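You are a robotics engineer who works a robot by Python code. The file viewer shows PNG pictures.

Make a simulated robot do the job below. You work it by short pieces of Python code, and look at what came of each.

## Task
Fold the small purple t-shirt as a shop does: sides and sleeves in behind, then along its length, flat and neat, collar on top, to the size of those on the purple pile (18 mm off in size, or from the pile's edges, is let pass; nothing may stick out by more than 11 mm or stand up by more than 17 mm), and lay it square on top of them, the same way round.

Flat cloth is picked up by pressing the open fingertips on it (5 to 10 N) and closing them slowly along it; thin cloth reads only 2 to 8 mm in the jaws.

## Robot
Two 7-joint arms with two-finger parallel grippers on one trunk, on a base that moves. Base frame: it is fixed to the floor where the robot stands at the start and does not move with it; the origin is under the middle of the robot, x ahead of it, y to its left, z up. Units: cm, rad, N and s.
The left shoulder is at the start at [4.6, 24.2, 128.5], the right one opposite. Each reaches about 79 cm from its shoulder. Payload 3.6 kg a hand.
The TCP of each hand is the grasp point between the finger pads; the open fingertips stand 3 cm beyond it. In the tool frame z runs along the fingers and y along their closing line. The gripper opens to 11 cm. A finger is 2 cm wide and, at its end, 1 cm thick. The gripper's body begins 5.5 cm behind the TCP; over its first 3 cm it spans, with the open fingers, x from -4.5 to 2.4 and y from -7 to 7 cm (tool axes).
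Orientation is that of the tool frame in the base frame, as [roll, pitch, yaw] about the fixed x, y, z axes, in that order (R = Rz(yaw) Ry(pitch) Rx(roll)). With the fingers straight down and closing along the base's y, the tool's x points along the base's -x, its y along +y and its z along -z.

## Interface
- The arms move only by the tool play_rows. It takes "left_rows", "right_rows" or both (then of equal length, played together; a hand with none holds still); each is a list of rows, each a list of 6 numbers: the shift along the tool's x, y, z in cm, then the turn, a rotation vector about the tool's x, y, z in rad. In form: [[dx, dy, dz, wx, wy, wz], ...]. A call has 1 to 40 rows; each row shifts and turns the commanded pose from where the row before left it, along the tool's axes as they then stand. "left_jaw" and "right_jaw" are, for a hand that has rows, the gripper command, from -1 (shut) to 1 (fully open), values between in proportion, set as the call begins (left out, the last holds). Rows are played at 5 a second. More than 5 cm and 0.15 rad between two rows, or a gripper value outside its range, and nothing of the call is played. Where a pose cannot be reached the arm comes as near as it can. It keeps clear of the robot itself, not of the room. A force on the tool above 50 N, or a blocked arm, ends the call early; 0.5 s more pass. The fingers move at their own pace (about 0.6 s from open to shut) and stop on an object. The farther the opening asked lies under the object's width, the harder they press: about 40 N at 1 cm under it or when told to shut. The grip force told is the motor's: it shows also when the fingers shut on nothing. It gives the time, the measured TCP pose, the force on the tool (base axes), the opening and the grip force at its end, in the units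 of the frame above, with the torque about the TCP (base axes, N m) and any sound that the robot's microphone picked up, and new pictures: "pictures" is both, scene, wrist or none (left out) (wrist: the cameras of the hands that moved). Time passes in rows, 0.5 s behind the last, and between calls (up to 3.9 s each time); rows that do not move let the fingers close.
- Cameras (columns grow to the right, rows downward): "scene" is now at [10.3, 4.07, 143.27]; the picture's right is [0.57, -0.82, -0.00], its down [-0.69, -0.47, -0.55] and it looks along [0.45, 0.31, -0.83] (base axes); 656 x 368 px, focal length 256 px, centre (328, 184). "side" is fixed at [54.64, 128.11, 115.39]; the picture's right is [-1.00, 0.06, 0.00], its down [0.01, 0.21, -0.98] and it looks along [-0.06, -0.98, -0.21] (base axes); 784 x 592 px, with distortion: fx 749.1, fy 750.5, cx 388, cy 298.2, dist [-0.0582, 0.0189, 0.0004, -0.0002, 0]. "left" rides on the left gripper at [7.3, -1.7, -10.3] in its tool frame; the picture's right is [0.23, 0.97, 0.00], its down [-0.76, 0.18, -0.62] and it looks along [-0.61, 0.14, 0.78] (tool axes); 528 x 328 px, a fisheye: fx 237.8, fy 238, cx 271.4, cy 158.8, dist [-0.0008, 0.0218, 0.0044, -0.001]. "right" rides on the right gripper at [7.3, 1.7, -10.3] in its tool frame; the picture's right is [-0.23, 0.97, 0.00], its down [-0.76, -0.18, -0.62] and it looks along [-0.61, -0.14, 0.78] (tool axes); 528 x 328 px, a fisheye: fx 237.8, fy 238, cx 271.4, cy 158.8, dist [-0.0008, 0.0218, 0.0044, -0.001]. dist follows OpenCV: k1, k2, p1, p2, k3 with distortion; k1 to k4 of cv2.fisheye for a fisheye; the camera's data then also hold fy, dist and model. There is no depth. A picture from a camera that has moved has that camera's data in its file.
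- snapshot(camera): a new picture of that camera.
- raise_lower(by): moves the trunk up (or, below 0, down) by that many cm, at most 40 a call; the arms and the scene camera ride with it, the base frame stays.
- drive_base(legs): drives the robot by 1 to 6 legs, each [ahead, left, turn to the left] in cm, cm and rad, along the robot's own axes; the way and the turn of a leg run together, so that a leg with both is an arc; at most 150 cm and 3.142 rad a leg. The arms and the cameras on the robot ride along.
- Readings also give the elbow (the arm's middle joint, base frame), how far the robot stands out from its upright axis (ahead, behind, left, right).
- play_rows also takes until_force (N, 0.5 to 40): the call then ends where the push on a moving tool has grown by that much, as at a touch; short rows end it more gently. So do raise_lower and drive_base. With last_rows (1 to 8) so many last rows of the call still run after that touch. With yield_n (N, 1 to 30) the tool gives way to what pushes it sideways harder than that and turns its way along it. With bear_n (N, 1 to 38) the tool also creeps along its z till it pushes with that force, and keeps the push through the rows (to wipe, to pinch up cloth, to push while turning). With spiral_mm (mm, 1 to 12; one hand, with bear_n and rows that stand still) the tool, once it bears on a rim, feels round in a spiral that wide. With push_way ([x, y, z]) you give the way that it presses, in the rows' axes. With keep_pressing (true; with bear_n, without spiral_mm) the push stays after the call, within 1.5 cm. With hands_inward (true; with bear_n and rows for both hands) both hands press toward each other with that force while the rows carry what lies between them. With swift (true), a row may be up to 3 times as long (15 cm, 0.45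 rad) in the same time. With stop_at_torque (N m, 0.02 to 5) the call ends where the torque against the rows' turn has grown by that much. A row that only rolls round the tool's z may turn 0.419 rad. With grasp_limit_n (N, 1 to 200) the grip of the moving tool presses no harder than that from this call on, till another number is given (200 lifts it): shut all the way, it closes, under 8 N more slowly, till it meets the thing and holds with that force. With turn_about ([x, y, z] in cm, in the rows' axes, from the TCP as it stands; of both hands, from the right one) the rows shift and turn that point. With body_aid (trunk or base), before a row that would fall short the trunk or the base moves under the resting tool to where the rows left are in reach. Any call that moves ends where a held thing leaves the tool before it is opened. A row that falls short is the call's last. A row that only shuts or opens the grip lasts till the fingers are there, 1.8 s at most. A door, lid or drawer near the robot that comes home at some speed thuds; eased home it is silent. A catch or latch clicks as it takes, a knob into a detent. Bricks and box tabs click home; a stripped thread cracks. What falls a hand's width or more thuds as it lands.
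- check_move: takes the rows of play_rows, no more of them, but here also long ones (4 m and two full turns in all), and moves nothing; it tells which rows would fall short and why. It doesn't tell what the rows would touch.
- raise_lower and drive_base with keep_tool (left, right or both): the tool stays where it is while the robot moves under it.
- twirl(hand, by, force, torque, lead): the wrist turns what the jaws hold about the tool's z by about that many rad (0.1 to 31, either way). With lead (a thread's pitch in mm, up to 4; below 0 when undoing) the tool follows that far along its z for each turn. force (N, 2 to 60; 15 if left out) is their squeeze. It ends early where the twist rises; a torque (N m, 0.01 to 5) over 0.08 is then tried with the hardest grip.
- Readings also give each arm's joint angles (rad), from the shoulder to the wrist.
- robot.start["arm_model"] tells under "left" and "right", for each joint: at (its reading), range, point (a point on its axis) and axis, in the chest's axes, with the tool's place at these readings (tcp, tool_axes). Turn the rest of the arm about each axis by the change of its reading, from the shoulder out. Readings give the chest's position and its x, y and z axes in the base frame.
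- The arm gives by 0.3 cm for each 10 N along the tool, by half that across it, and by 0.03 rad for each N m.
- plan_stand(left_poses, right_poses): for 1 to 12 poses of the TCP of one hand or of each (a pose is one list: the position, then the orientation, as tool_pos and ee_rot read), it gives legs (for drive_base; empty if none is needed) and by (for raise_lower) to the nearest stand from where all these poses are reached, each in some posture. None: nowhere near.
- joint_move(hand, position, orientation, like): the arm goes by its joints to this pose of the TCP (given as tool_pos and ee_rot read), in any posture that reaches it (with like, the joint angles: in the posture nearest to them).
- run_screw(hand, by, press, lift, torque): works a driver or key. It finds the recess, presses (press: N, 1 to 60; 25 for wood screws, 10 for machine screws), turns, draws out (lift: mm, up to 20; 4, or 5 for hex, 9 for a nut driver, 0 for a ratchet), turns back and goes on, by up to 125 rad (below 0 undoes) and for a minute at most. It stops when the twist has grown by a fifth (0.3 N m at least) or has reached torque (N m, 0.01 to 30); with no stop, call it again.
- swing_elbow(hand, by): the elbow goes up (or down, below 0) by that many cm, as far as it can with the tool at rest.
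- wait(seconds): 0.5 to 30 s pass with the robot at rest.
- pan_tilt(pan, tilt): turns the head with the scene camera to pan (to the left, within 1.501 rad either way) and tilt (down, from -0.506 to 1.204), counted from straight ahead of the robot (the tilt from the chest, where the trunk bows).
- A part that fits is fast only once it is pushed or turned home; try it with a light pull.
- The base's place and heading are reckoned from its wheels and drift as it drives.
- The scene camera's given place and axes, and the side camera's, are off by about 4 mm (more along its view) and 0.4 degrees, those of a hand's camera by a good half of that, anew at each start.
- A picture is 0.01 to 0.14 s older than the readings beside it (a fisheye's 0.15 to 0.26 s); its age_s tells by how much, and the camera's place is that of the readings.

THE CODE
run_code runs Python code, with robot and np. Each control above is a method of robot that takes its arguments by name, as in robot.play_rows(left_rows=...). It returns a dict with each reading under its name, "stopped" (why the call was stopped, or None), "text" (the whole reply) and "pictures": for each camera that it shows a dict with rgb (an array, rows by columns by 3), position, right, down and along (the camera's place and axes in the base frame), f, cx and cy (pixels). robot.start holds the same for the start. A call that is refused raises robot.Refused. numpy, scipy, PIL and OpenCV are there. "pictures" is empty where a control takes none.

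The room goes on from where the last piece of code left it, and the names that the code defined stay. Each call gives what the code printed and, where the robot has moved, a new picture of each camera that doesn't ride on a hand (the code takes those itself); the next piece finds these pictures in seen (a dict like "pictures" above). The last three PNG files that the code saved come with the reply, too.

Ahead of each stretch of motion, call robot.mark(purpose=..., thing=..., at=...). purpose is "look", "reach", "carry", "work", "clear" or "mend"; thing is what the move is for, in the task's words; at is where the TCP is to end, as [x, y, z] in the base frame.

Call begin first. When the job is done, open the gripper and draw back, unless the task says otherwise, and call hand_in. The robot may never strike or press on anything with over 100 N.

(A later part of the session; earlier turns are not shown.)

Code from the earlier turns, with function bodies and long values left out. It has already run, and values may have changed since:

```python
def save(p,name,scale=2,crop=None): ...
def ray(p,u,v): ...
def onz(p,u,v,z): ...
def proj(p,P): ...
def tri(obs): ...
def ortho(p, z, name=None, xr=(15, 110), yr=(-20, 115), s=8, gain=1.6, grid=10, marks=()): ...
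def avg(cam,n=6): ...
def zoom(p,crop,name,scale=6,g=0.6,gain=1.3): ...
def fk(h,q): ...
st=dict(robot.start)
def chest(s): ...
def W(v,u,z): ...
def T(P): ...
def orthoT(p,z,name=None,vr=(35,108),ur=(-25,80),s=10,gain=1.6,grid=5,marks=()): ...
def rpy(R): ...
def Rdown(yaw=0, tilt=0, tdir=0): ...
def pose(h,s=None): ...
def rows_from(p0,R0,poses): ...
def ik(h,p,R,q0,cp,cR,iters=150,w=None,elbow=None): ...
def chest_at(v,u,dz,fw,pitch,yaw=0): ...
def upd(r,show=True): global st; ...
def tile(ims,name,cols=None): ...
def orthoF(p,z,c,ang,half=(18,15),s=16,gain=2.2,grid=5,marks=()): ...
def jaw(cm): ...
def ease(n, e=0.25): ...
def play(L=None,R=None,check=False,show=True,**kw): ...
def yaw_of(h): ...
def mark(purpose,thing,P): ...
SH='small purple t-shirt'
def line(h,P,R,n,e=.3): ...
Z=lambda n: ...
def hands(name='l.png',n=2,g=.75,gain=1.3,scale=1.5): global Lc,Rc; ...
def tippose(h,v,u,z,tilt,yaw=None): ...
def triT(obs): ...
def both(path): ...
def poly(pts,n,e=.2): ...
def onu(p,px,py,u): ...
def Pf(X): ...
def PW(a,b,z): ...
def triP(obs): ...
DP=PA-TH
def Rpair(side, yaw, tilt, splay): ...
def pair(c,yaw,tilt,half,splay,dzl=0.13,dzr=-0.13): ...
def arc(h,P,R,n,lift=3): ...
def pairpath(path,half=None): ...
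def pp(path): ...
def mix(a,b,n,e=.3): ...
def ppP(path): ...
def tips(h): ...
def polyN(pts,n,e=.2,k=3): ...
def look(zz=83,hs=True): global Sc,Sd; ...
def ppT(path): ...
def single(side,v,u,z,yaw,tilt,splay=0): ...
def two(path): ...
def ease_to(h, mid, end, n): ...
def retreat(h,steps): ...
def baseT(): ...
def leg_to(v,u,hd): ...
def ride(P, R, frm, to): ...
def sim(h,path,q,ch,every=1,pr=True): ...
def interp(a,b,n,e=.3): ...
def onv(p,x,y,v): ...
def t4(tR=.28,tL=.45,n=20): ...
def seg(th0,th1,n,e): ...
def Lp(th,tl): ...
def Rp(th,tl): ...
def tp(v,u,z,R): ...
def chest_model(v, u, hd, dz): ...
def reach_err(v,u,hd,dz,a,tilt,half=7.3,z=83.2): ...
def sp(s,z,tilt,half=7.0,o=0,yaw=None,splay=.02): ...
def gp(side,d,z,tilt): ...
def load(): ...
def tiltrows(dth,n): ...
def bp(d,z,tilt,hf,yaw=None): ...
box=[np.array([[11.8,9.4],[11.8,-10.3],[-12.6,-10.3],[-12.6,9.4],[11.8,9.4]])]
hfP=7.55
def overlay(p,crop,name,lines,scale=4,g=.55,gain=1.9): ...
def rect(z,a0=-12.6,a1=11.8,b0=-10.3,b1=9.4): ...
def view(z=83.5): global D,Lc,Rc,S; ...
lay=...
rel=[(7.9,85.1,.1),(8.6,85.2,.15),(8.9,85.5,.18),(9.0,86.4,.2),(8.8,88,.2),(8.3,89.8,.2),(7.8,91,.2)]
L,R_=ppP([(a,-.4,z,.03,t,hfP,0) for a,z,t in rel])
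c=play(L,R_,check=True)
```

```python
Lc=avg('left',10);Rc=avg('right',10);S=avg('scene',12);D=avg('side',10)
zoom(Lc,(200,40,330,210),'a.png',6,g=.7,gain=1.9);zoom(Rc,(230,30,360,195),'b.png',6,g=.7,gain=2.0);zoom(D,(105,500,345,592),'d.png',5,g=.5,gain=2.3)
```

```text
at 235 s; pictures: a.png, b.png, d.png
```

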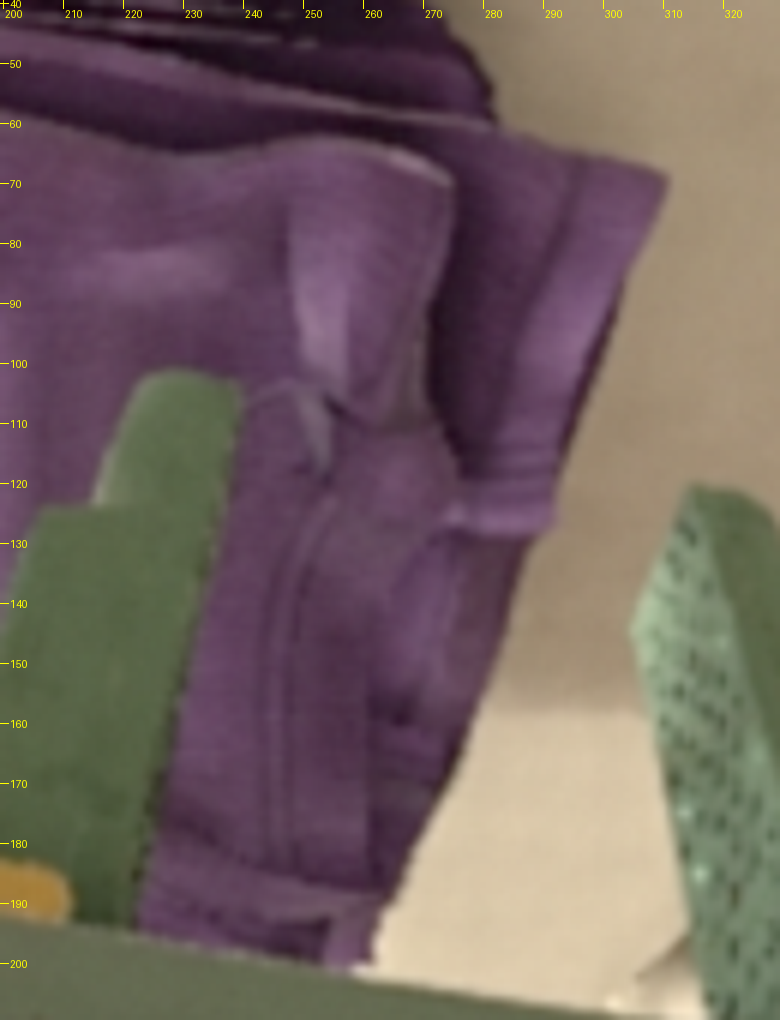

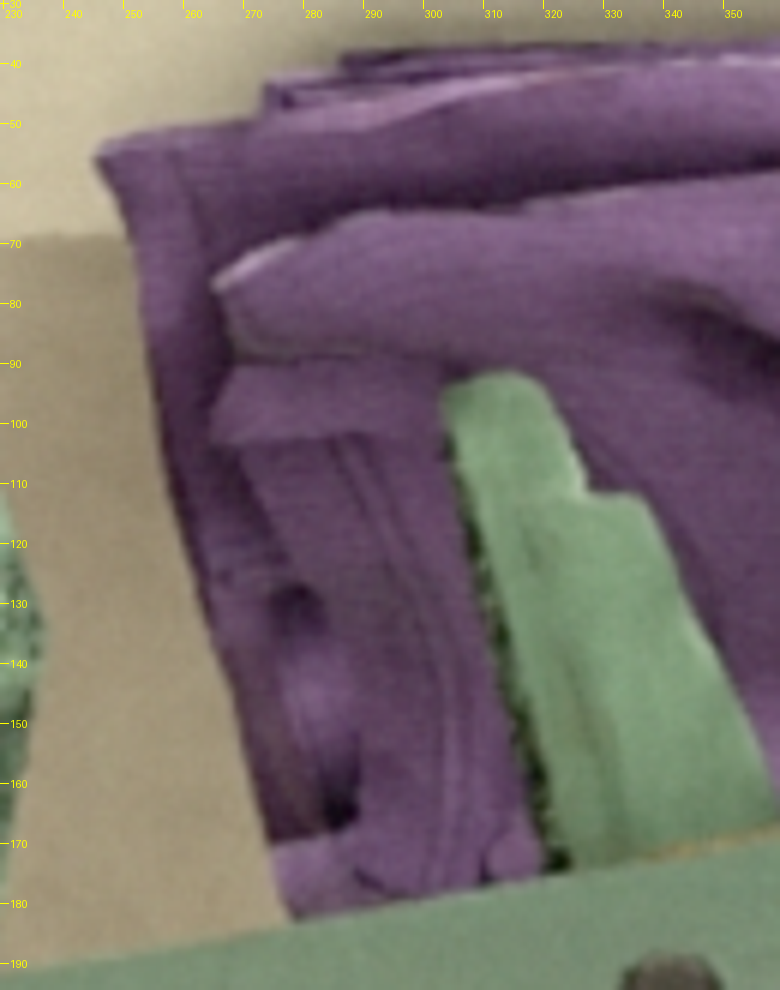

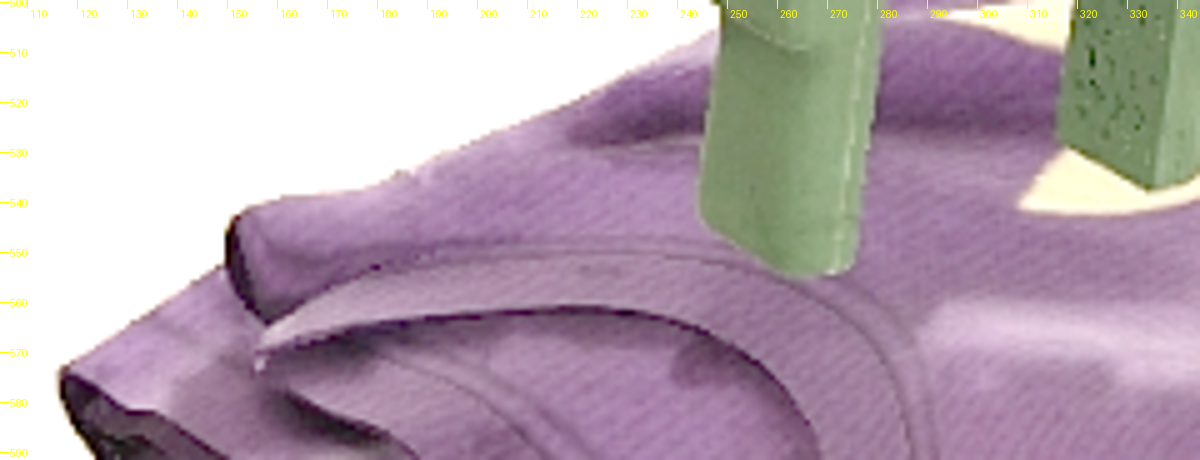

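```python
print('hem R',triP([(Rc,245,55),(D,116.5,574)]))
print('shoulder R',triP([(Rc,265,77),(D,150,544)]))
print('neck R',triP([(Rc,265,102),(D,156,571)]),triP([(Rc,265,102),(Lc,263,188)]),triP([(Lc,263,188),(D,156,571)]))
print('flap L inner corner',triP([(Lc,292,128),(Rc,275,171)]))
for z in(82.7,83.3,84):print(z,'hem L',Pf(onz(Lc,310.5,69,z)).round(1),'sh L',Pf(onz(Lc,274,70,z)).round(1))
zoom(S,(280,150,395,270),'s.png',8,g=.55,gain=2.1)
zoom(D,(290,455,530,592),'d.png',5,g=.5,gain=2.2)
tile([orthoF(p,z,(56,76),0.7,half=(16,14),gain=g,marks=box) for p,g,z in((Lc,2.5,83.3),(Rc,2.6,83.3))],'o1.png')
```

```text
hem R (array([ 12.04, -10.81,  82.46]), [0.21, 0.21])
shoulder R (array([ 9.87, -9.16, 84.92]), [0.2, 0.2])
neck R (array([10.69, -6.49, 84.19]), [0.28, 0.28]) (array([11.02, -6.21, 84.09]), [0.52, 0.52]) (array([11.33, -5.72, 84.75]), [0.04, 0.04])
flap L inner corner (array([11.87,  2.74, 84.  ]), [0.59, 0.59])
82.7 hem L [12.8  8.9 82.7] sh L [ 9.3  8.  82.7]
83.3 hem L [12.6  9.  83.3] sh L [ 9.1  8.1 83.3]
84 hem L [12.2  9.2 84. ] sh L [ 8.9  8.4 84. ]
at 235 s; pictures: s.png, d.png, o1.png
```

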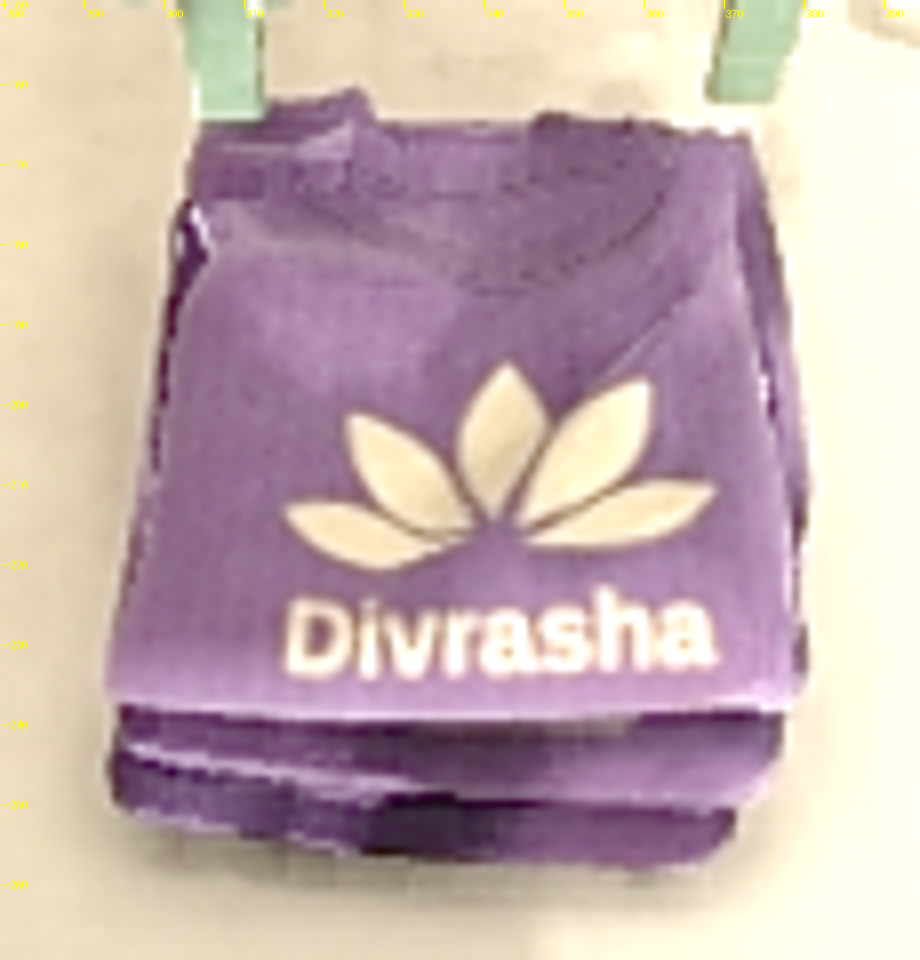

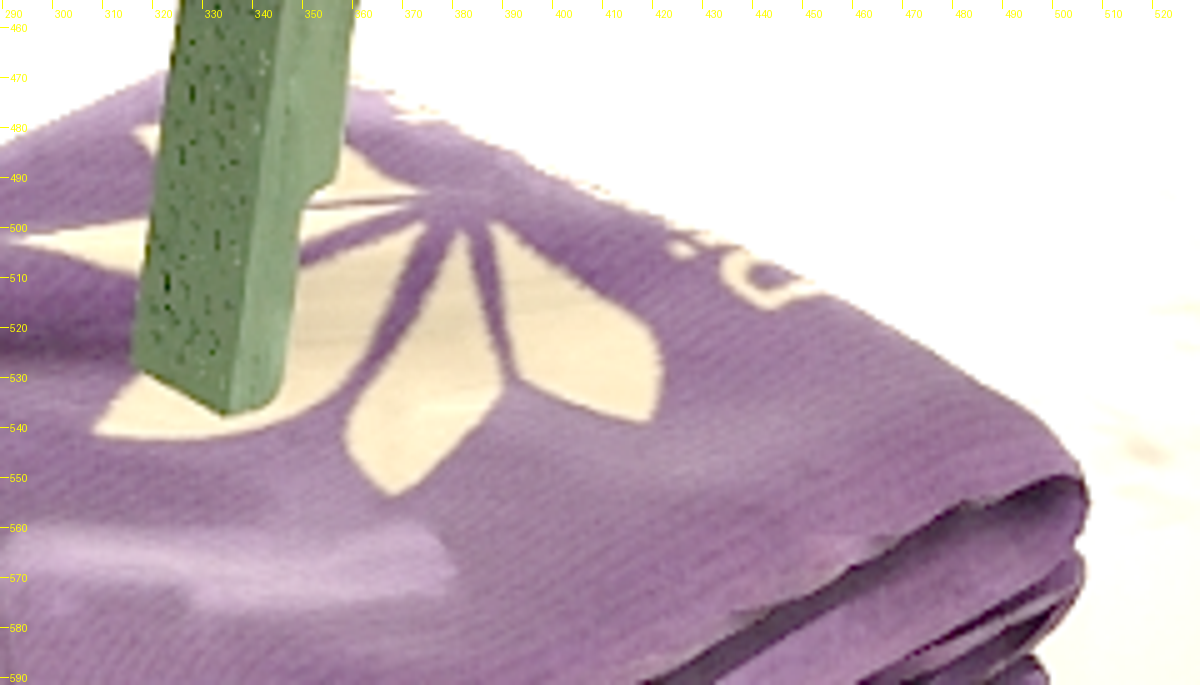

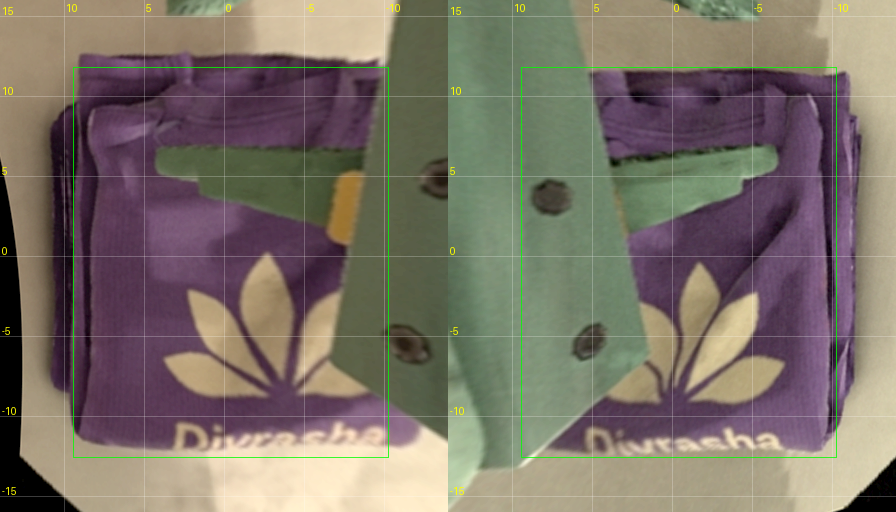

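```python
def sP(side,a,b,z,tilt,dy=.03):
    R=Rpair(side,DP+dy,tilt,0);return PW(a,b,z+(.13 if side=='left' else -.13))-3*R[:,2],R
gL=sP('left',8.1,6.5,84.5,.13);gR=sP('right',8.8,-7.9,84.5,.13)
mark('mend',SH,gL[0])
L=line('left',*gL,7);R_=line('right',*gR,7)
c=play(L,R_,check=True)
play(L,R_,show=False)
upd(robot.play_rows(left_rows=Z(8),right_rows=Z(8),bear_n=3.5),False)
def loadP():
    for h in('left','right'):
        print(h,'tips',Pf(tips(h)).round(2),'F',st[h+'_force'],'gap',st[h+'_finger_gap'],st[h+'_grasp_force'])
loadP()
def close_look():
    global Lc,Rc
    Lc=avg('left',8);Rc=avg('right',8)
    zoom(Lc,(170,40,370,200),'a.png',5,g=.7,gain=1.9);zoom(Rc,(170,30,370,190),'b.png',5,g=.7,gain=2.0)
close_look();D=avg('side',8);zoom(D,(100,480,400,592),'d.png',4,g=.5,gain=2.3)
```

```text
check: every row is in reach
left tips [ 8.09  6.49 84.32] F [-0.7, 0.0, 1.5] gap 4.58 0.2
right tips [ 8.87 -7.79 83.34] F [-1.5, -1.1, 2.3] gap 4.58 0.6
at 239 s; pictures: scene, side, a.png, b.png, d.png
```

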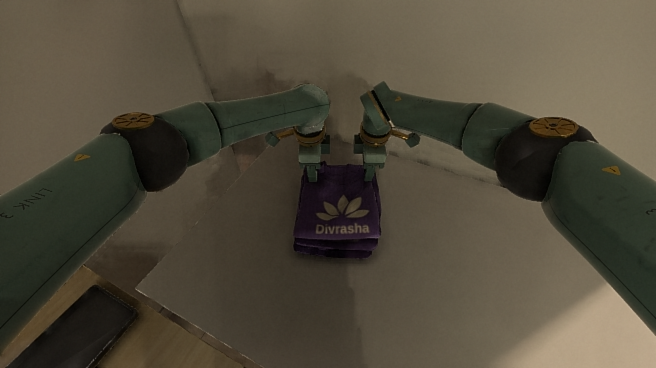

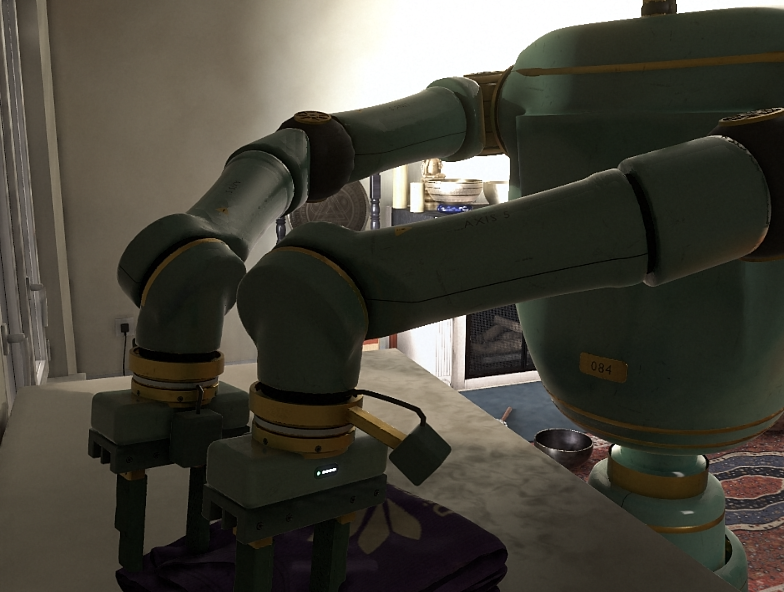

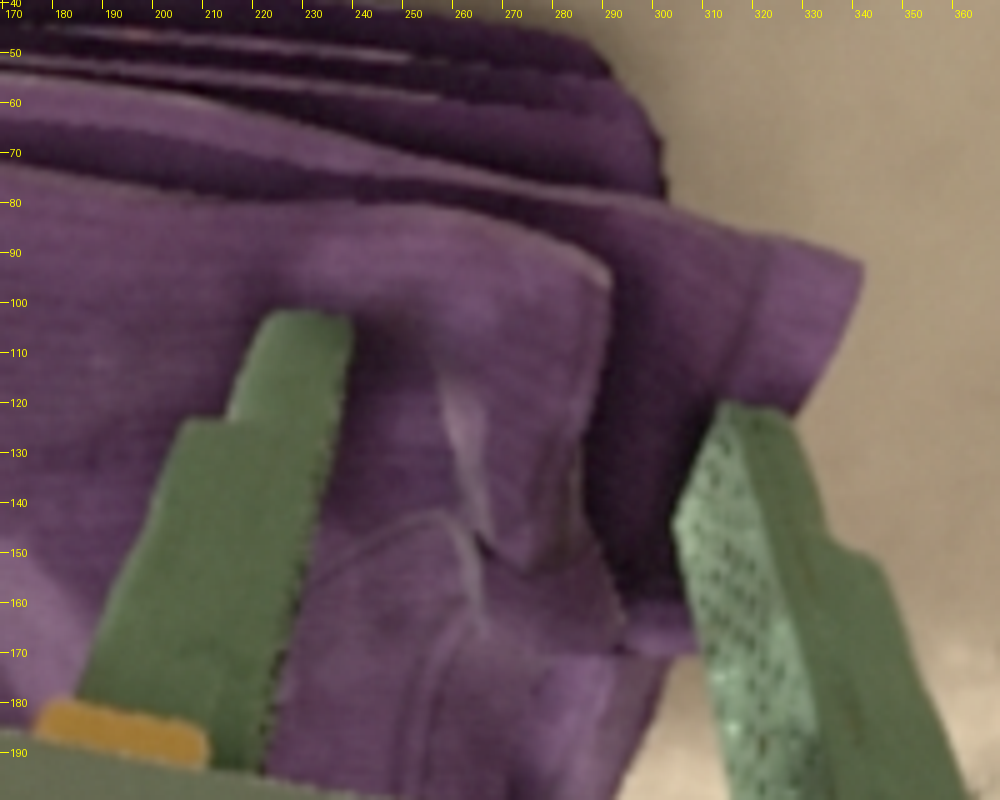

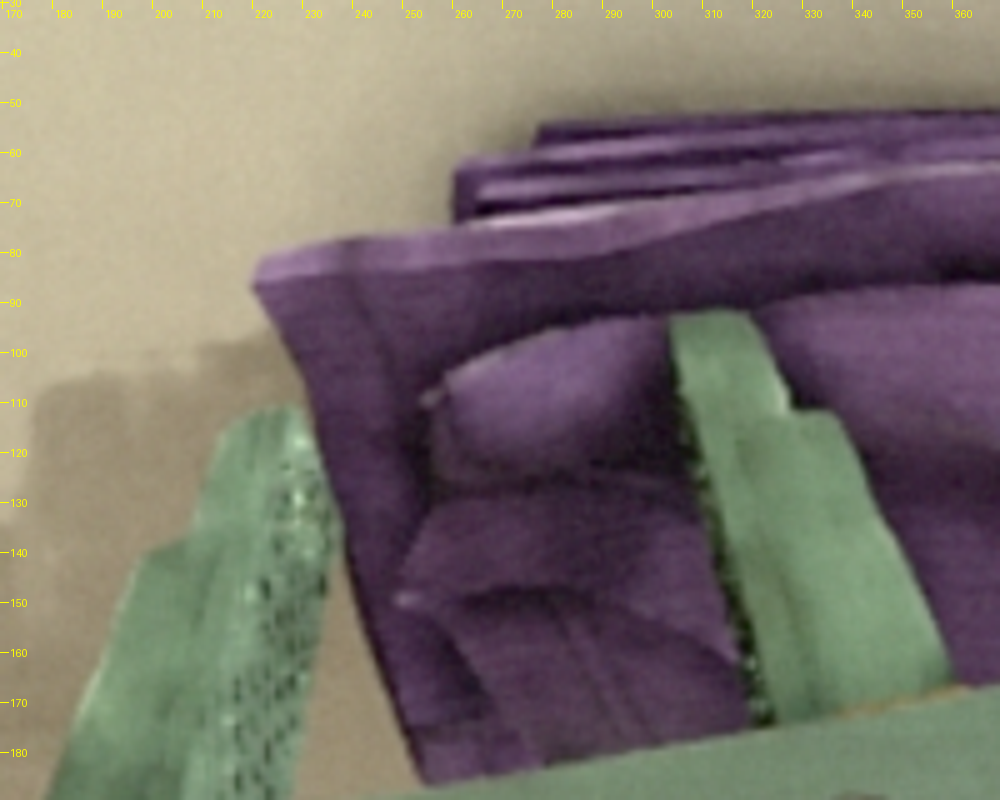

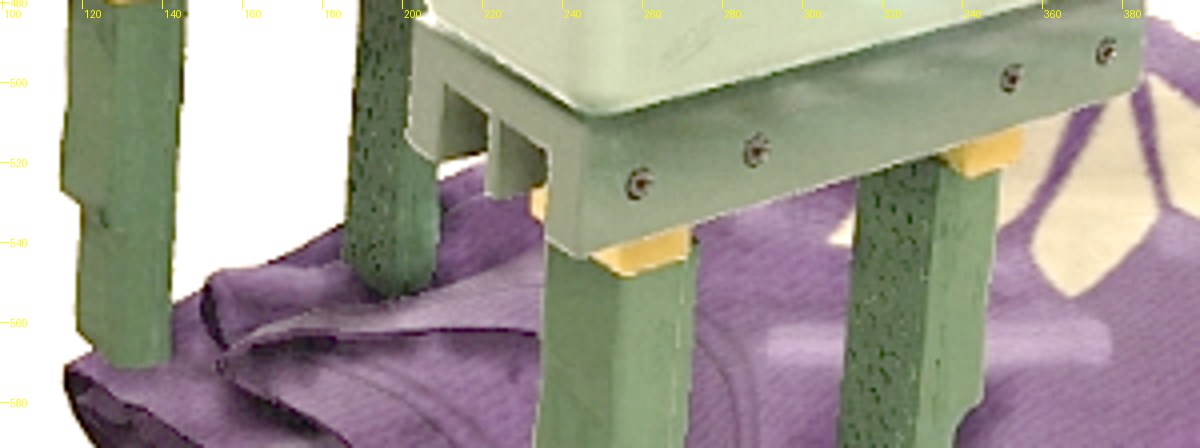

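```python
upd(robot.play_rows(left_rows=Z(6),bear_n=5),False);loadP()
close_look()
```

```text
left tips [ 8.12  6.51 84.  ] F [-1.1, -0.3, 2.4] gap 4.58 0.0
right tips [ 8.87 -7.79 83.34] F [-1.4, -1.1, 1.6] gap 4.58 0.4
at 241 s; pictures: scene, side, a.png, b.png
```

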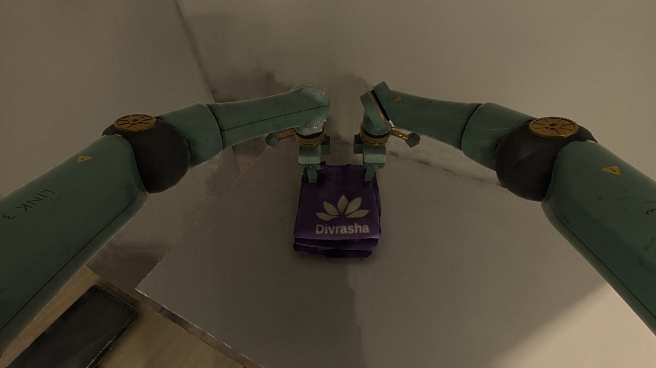

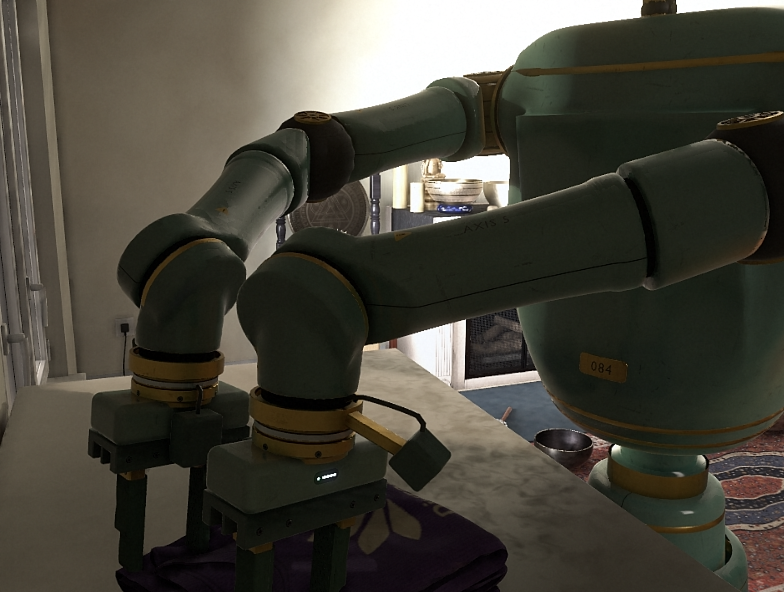

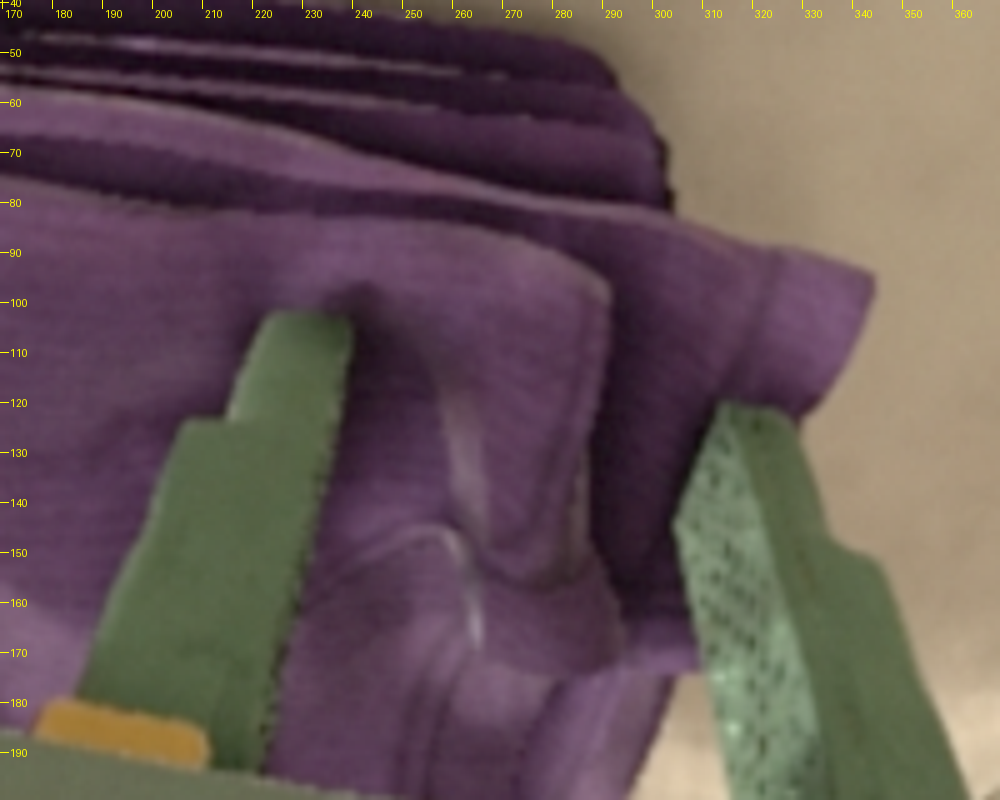

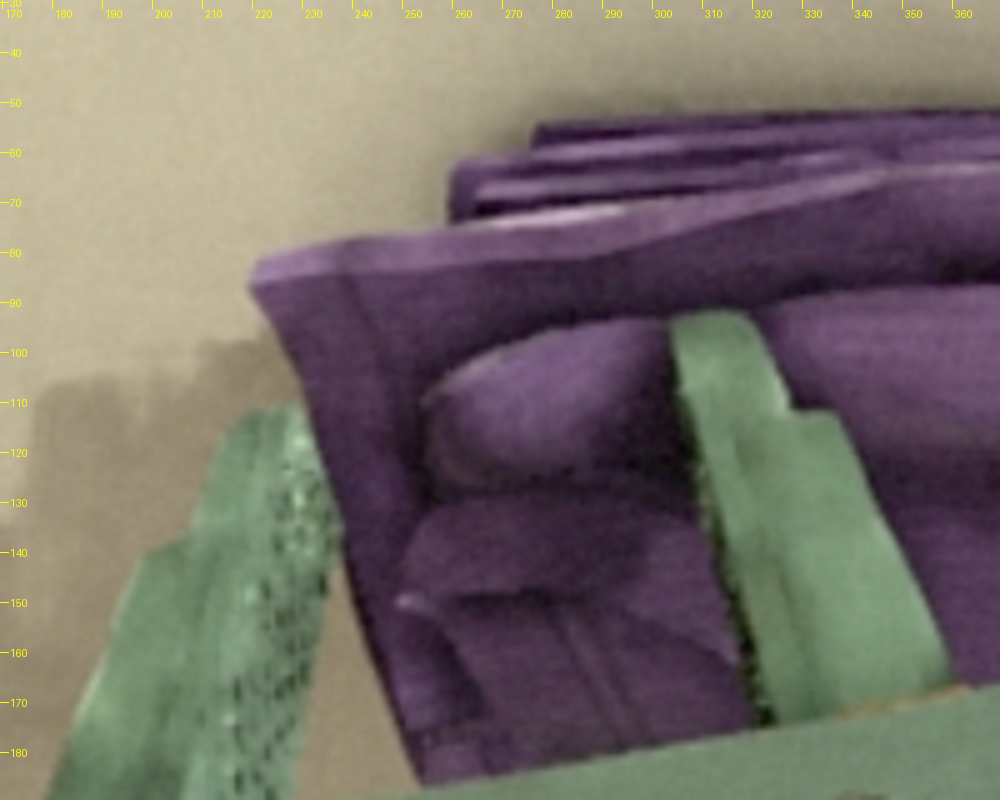

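```python
def shift(h,da,db,dz,n,e=.3):
    p,R=pose(h);d=PW(da,db,dz)-PW(0,0,0);return [(p+d*t,R) for t in ease(n,e)]
play(shift('left',-2.0,0,-.25,5),shift('right',-2.0,0,-.17,5),left_jaw=jaw(3.2),right_jaw=jaw(3.2),show=False);loadP()
close_look();D=avg('side',8);zoom(D,(100,440,540,592),'d.png',3,g=.5,gain=2.3)
```

```text
left tips [ 6.22  6.46 83.73] F [0.8, 1.3, 3.9] gap 3.02 0.0
right tips [ 7.   -7.82 83.22] F [0.2, 1.2, 2.3] gap 3.17 0.1
at 242 s; pictures: scene, side, a.png, b.png, d.png
```

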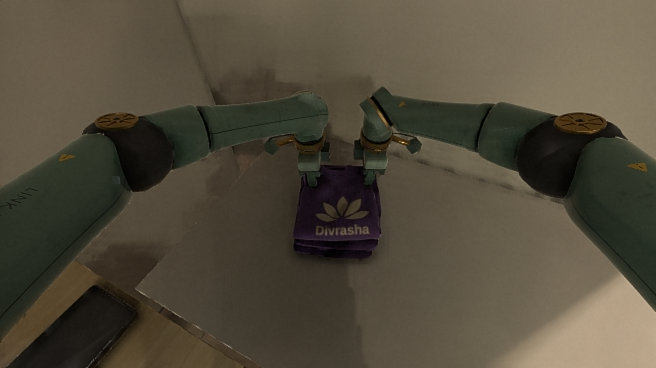

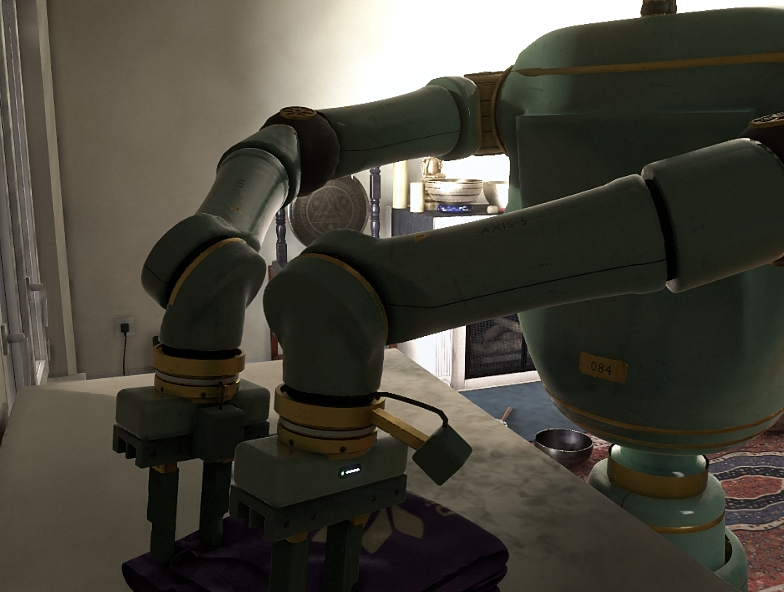

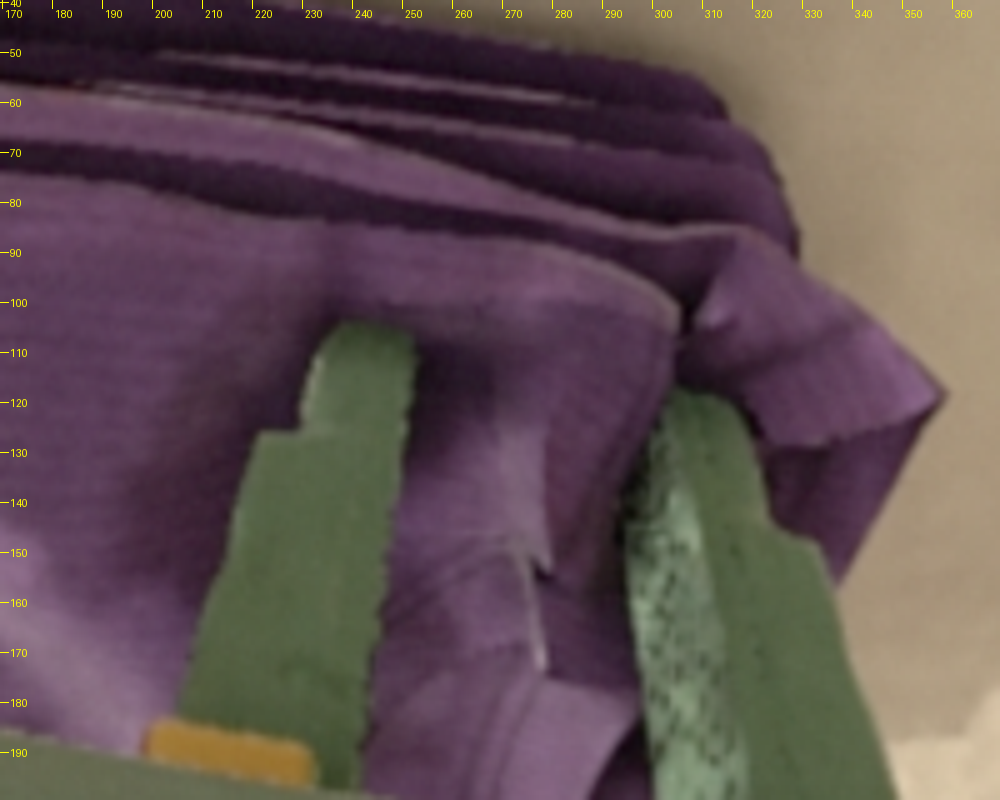

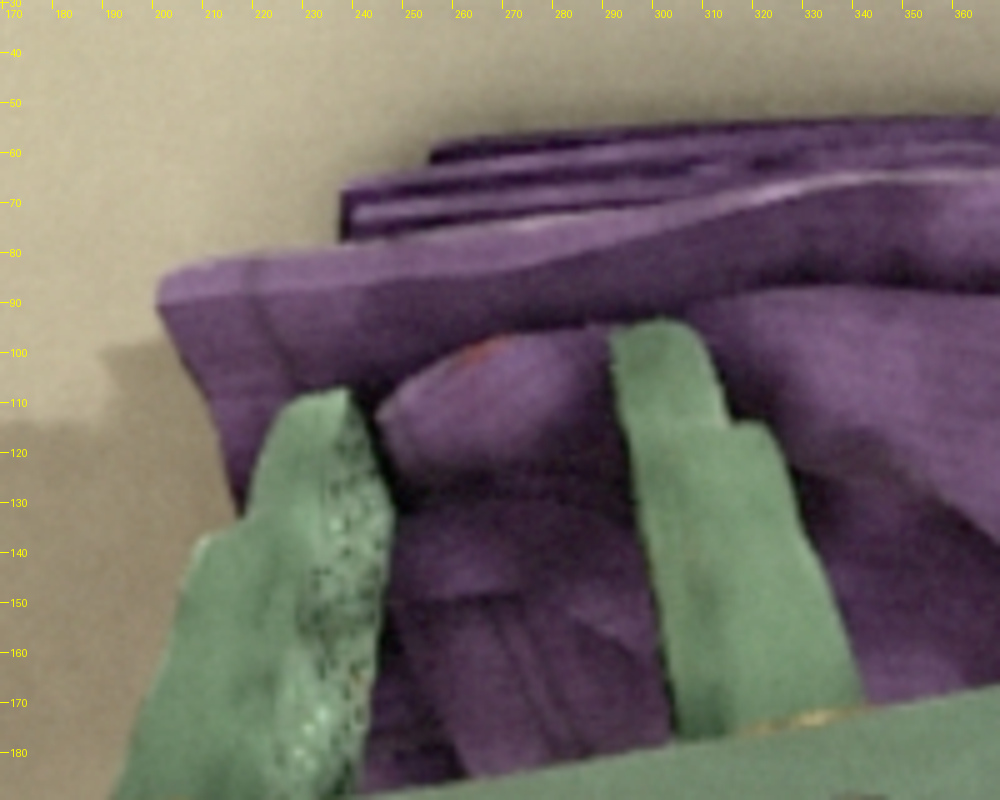

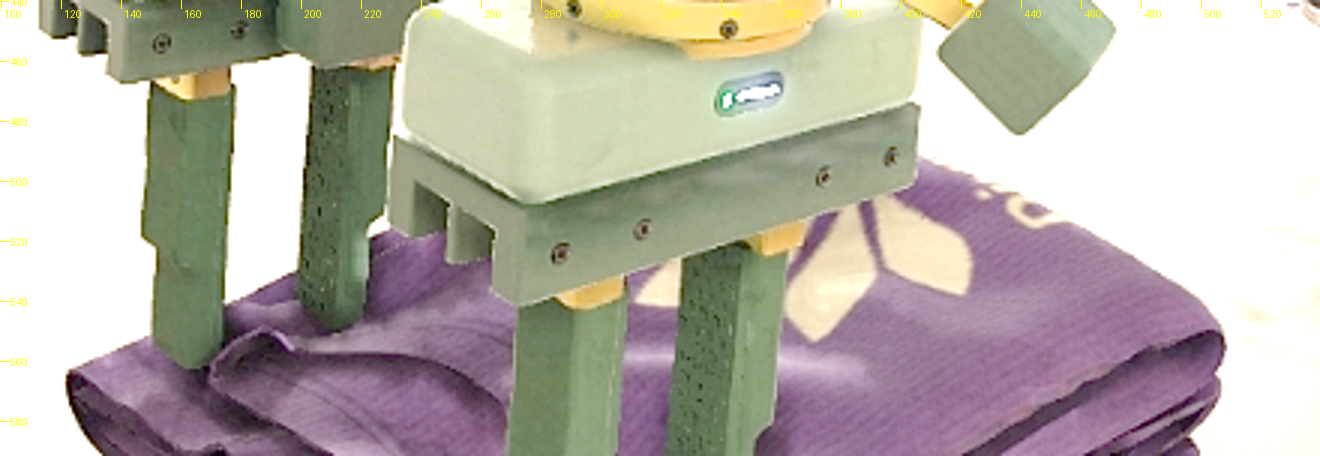

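```python
tl,tr=Pf(tips('left')),Pf(tips('right'))
L=[sP('left',tl[0]+1.2*t,6.5,83.62+.22*t,.13+.1*t) for t in ease(4,.3)];R_=[sP('right',tr[0]+1.2*t,-7.85,83.3+.12*t,.13+.06*t) for t in ease(4,.3)]
play(L,R_,show=False);loadP()
L=[sP('left',tl[0]+1.2+.6*t,6.5,83.84-.28*min(1,2*t),.23) for t in ease(5,.3)];R_=[sP('right',tr[0]+1.2+.6*t,-7.85,83.42-.26*min(1,2*t),.19) for t in ease(5,.3)]
play(L,R_,show=False,left_jaw=-1,right_jaw=-1,grasp_limit_n=15);loadP()
close_look();D=avg('side',8);zoom(D,(100,440,540,592),'d.png',3,g=.5,gain=2.3)
```

```text
left tips [ 7.2   6.52 83.95] F [-2.2, -0.7, 4.1] gap 3.07 0.0
right tips [ 7.92 -7.82 83.3 ] F [-3.0, -2.5, 3.3] gap 3.24 1.1
left tips [ 8.11  6.48 83.79] F [-1.6, -0.4, 4.3] gap 0.31 9.8
right tips [ 8.93 -7.84 83.07] F [-2.6, -1.9, 3.6] gap 0.43 19.1
at 246 s; pictures: scene, side, a.png, b.png, d.png
```

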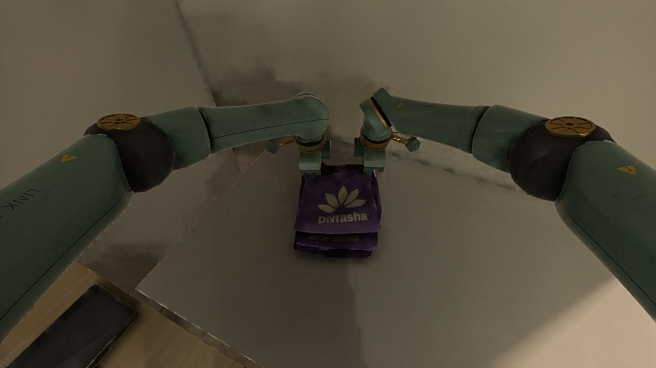

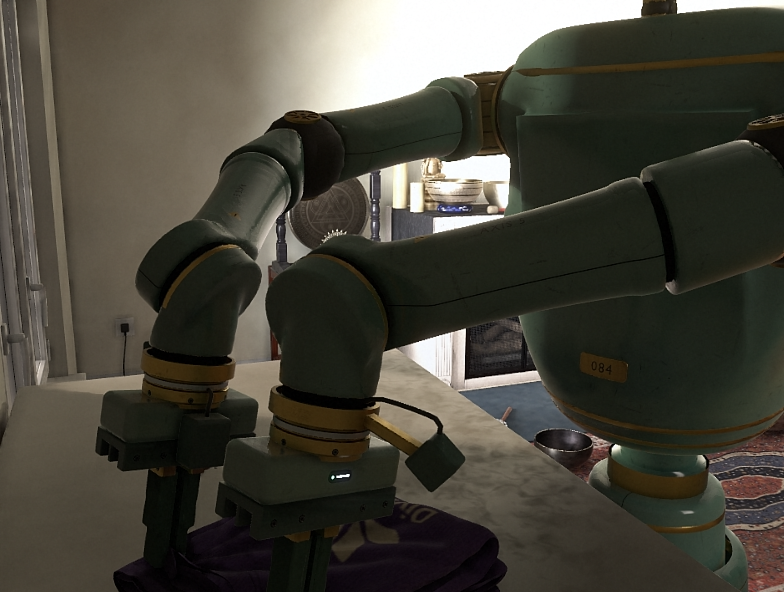

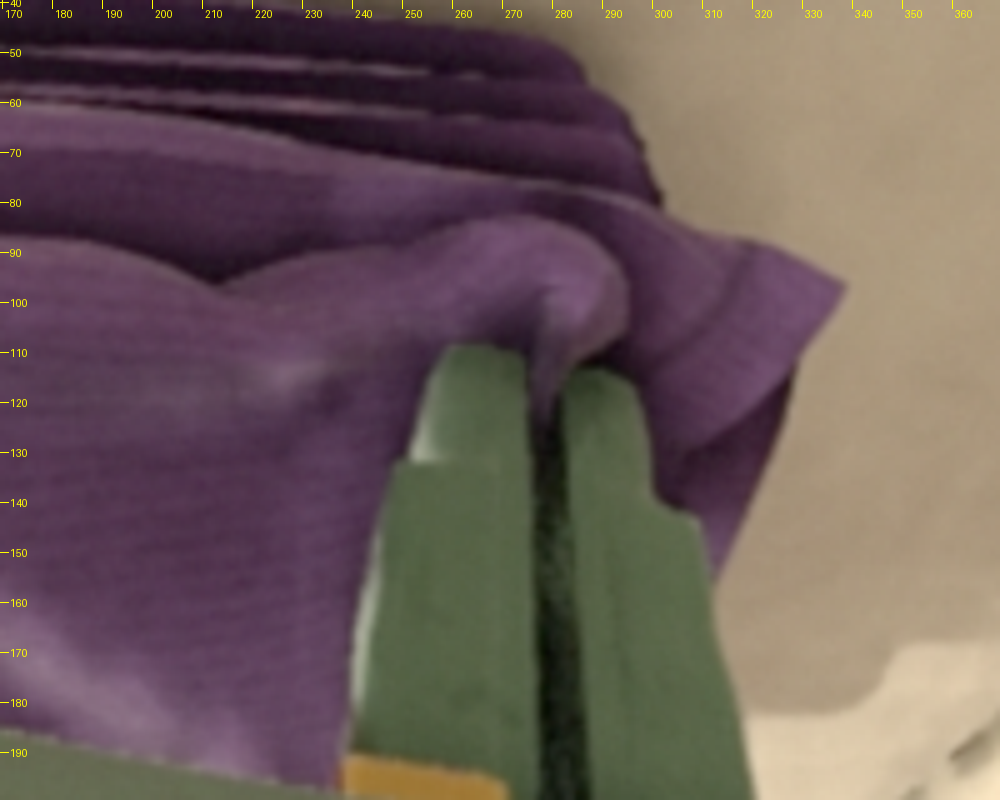

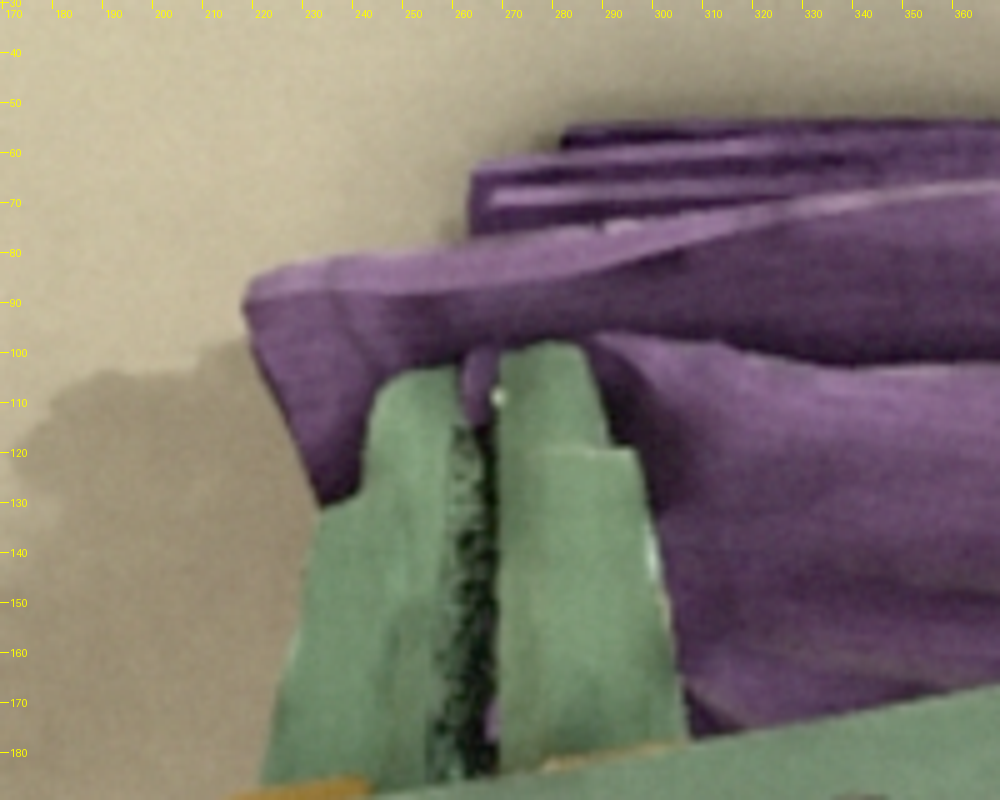

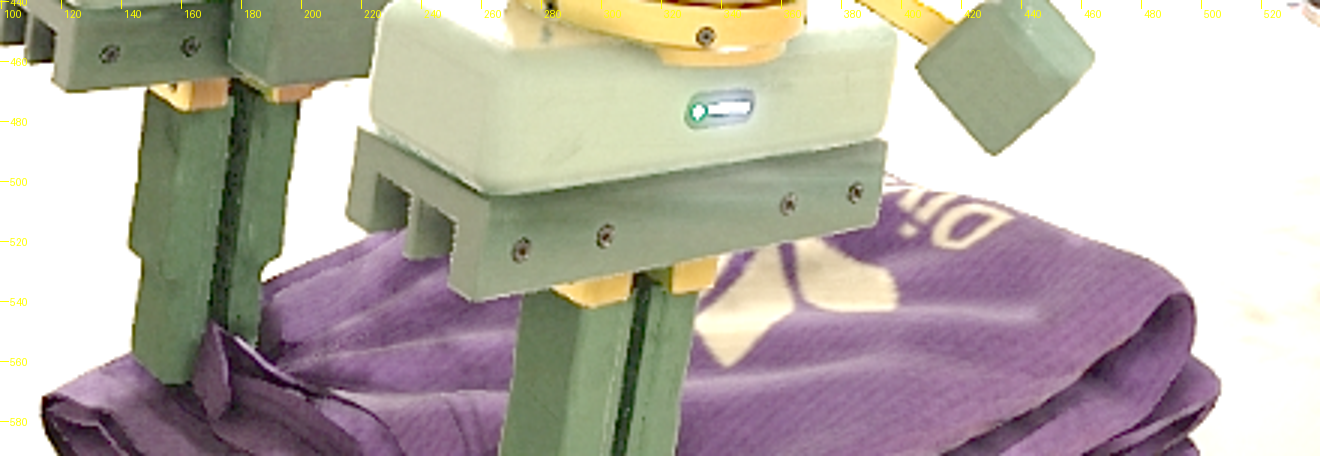

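```python
tl,tr=Pf(tips('left')),Pf(tips('right'))
L=[sP('left',tl[0]+1.0*t,6.55,83.62,.23+.02*t) for t in ease(4,.3)];R_=[sP('right',tr[0]+.45*t,-7.95,83.2,.19+.06*t) for t in ease(4,.3)]
L+=[sP('left',9.15,6.6,z,.26) for z in(84.1,84.7,85.0)];R_+=[sP('right',9.4,-8.05,z,.26) for z in(83.8,84.5,85.0)]
rel=[(.7,85.0,.3),(1.3,85.1,.34),(1.5,85.4,.36),(1.5,86.3,.36),(1.0,88,.36),(0,89.8,.36),(-1.5,91,.36)]
L2=[sP('left',9.15+d,6.6,z,t) for d,z,t in rel];R2=[sP('right',9.4+d,-8.05,z,t) for d,z,t in rel]
c=play(L+L2,R_+R2,check=True)
if 'every row' in c['text']:
    play(L,R_,show=False);loadP()
    close_look();D=avg('side',8);zoom(D,(90,440,540,592),'d.png',3,g=.5,gain=2.3)
```

```text
check: every row is in reach
left tips [ 9.2   6.59 84.96] F [-0.9, -0.2, 1.4] gap 0.26 17.5
right tips [ 9.53 -8.09 84.71] F [-1.9, -0.5, -1.1] gap 0.38 15.6
at 248 s; pictures: scene, side, a.png, b.png, d.png
```

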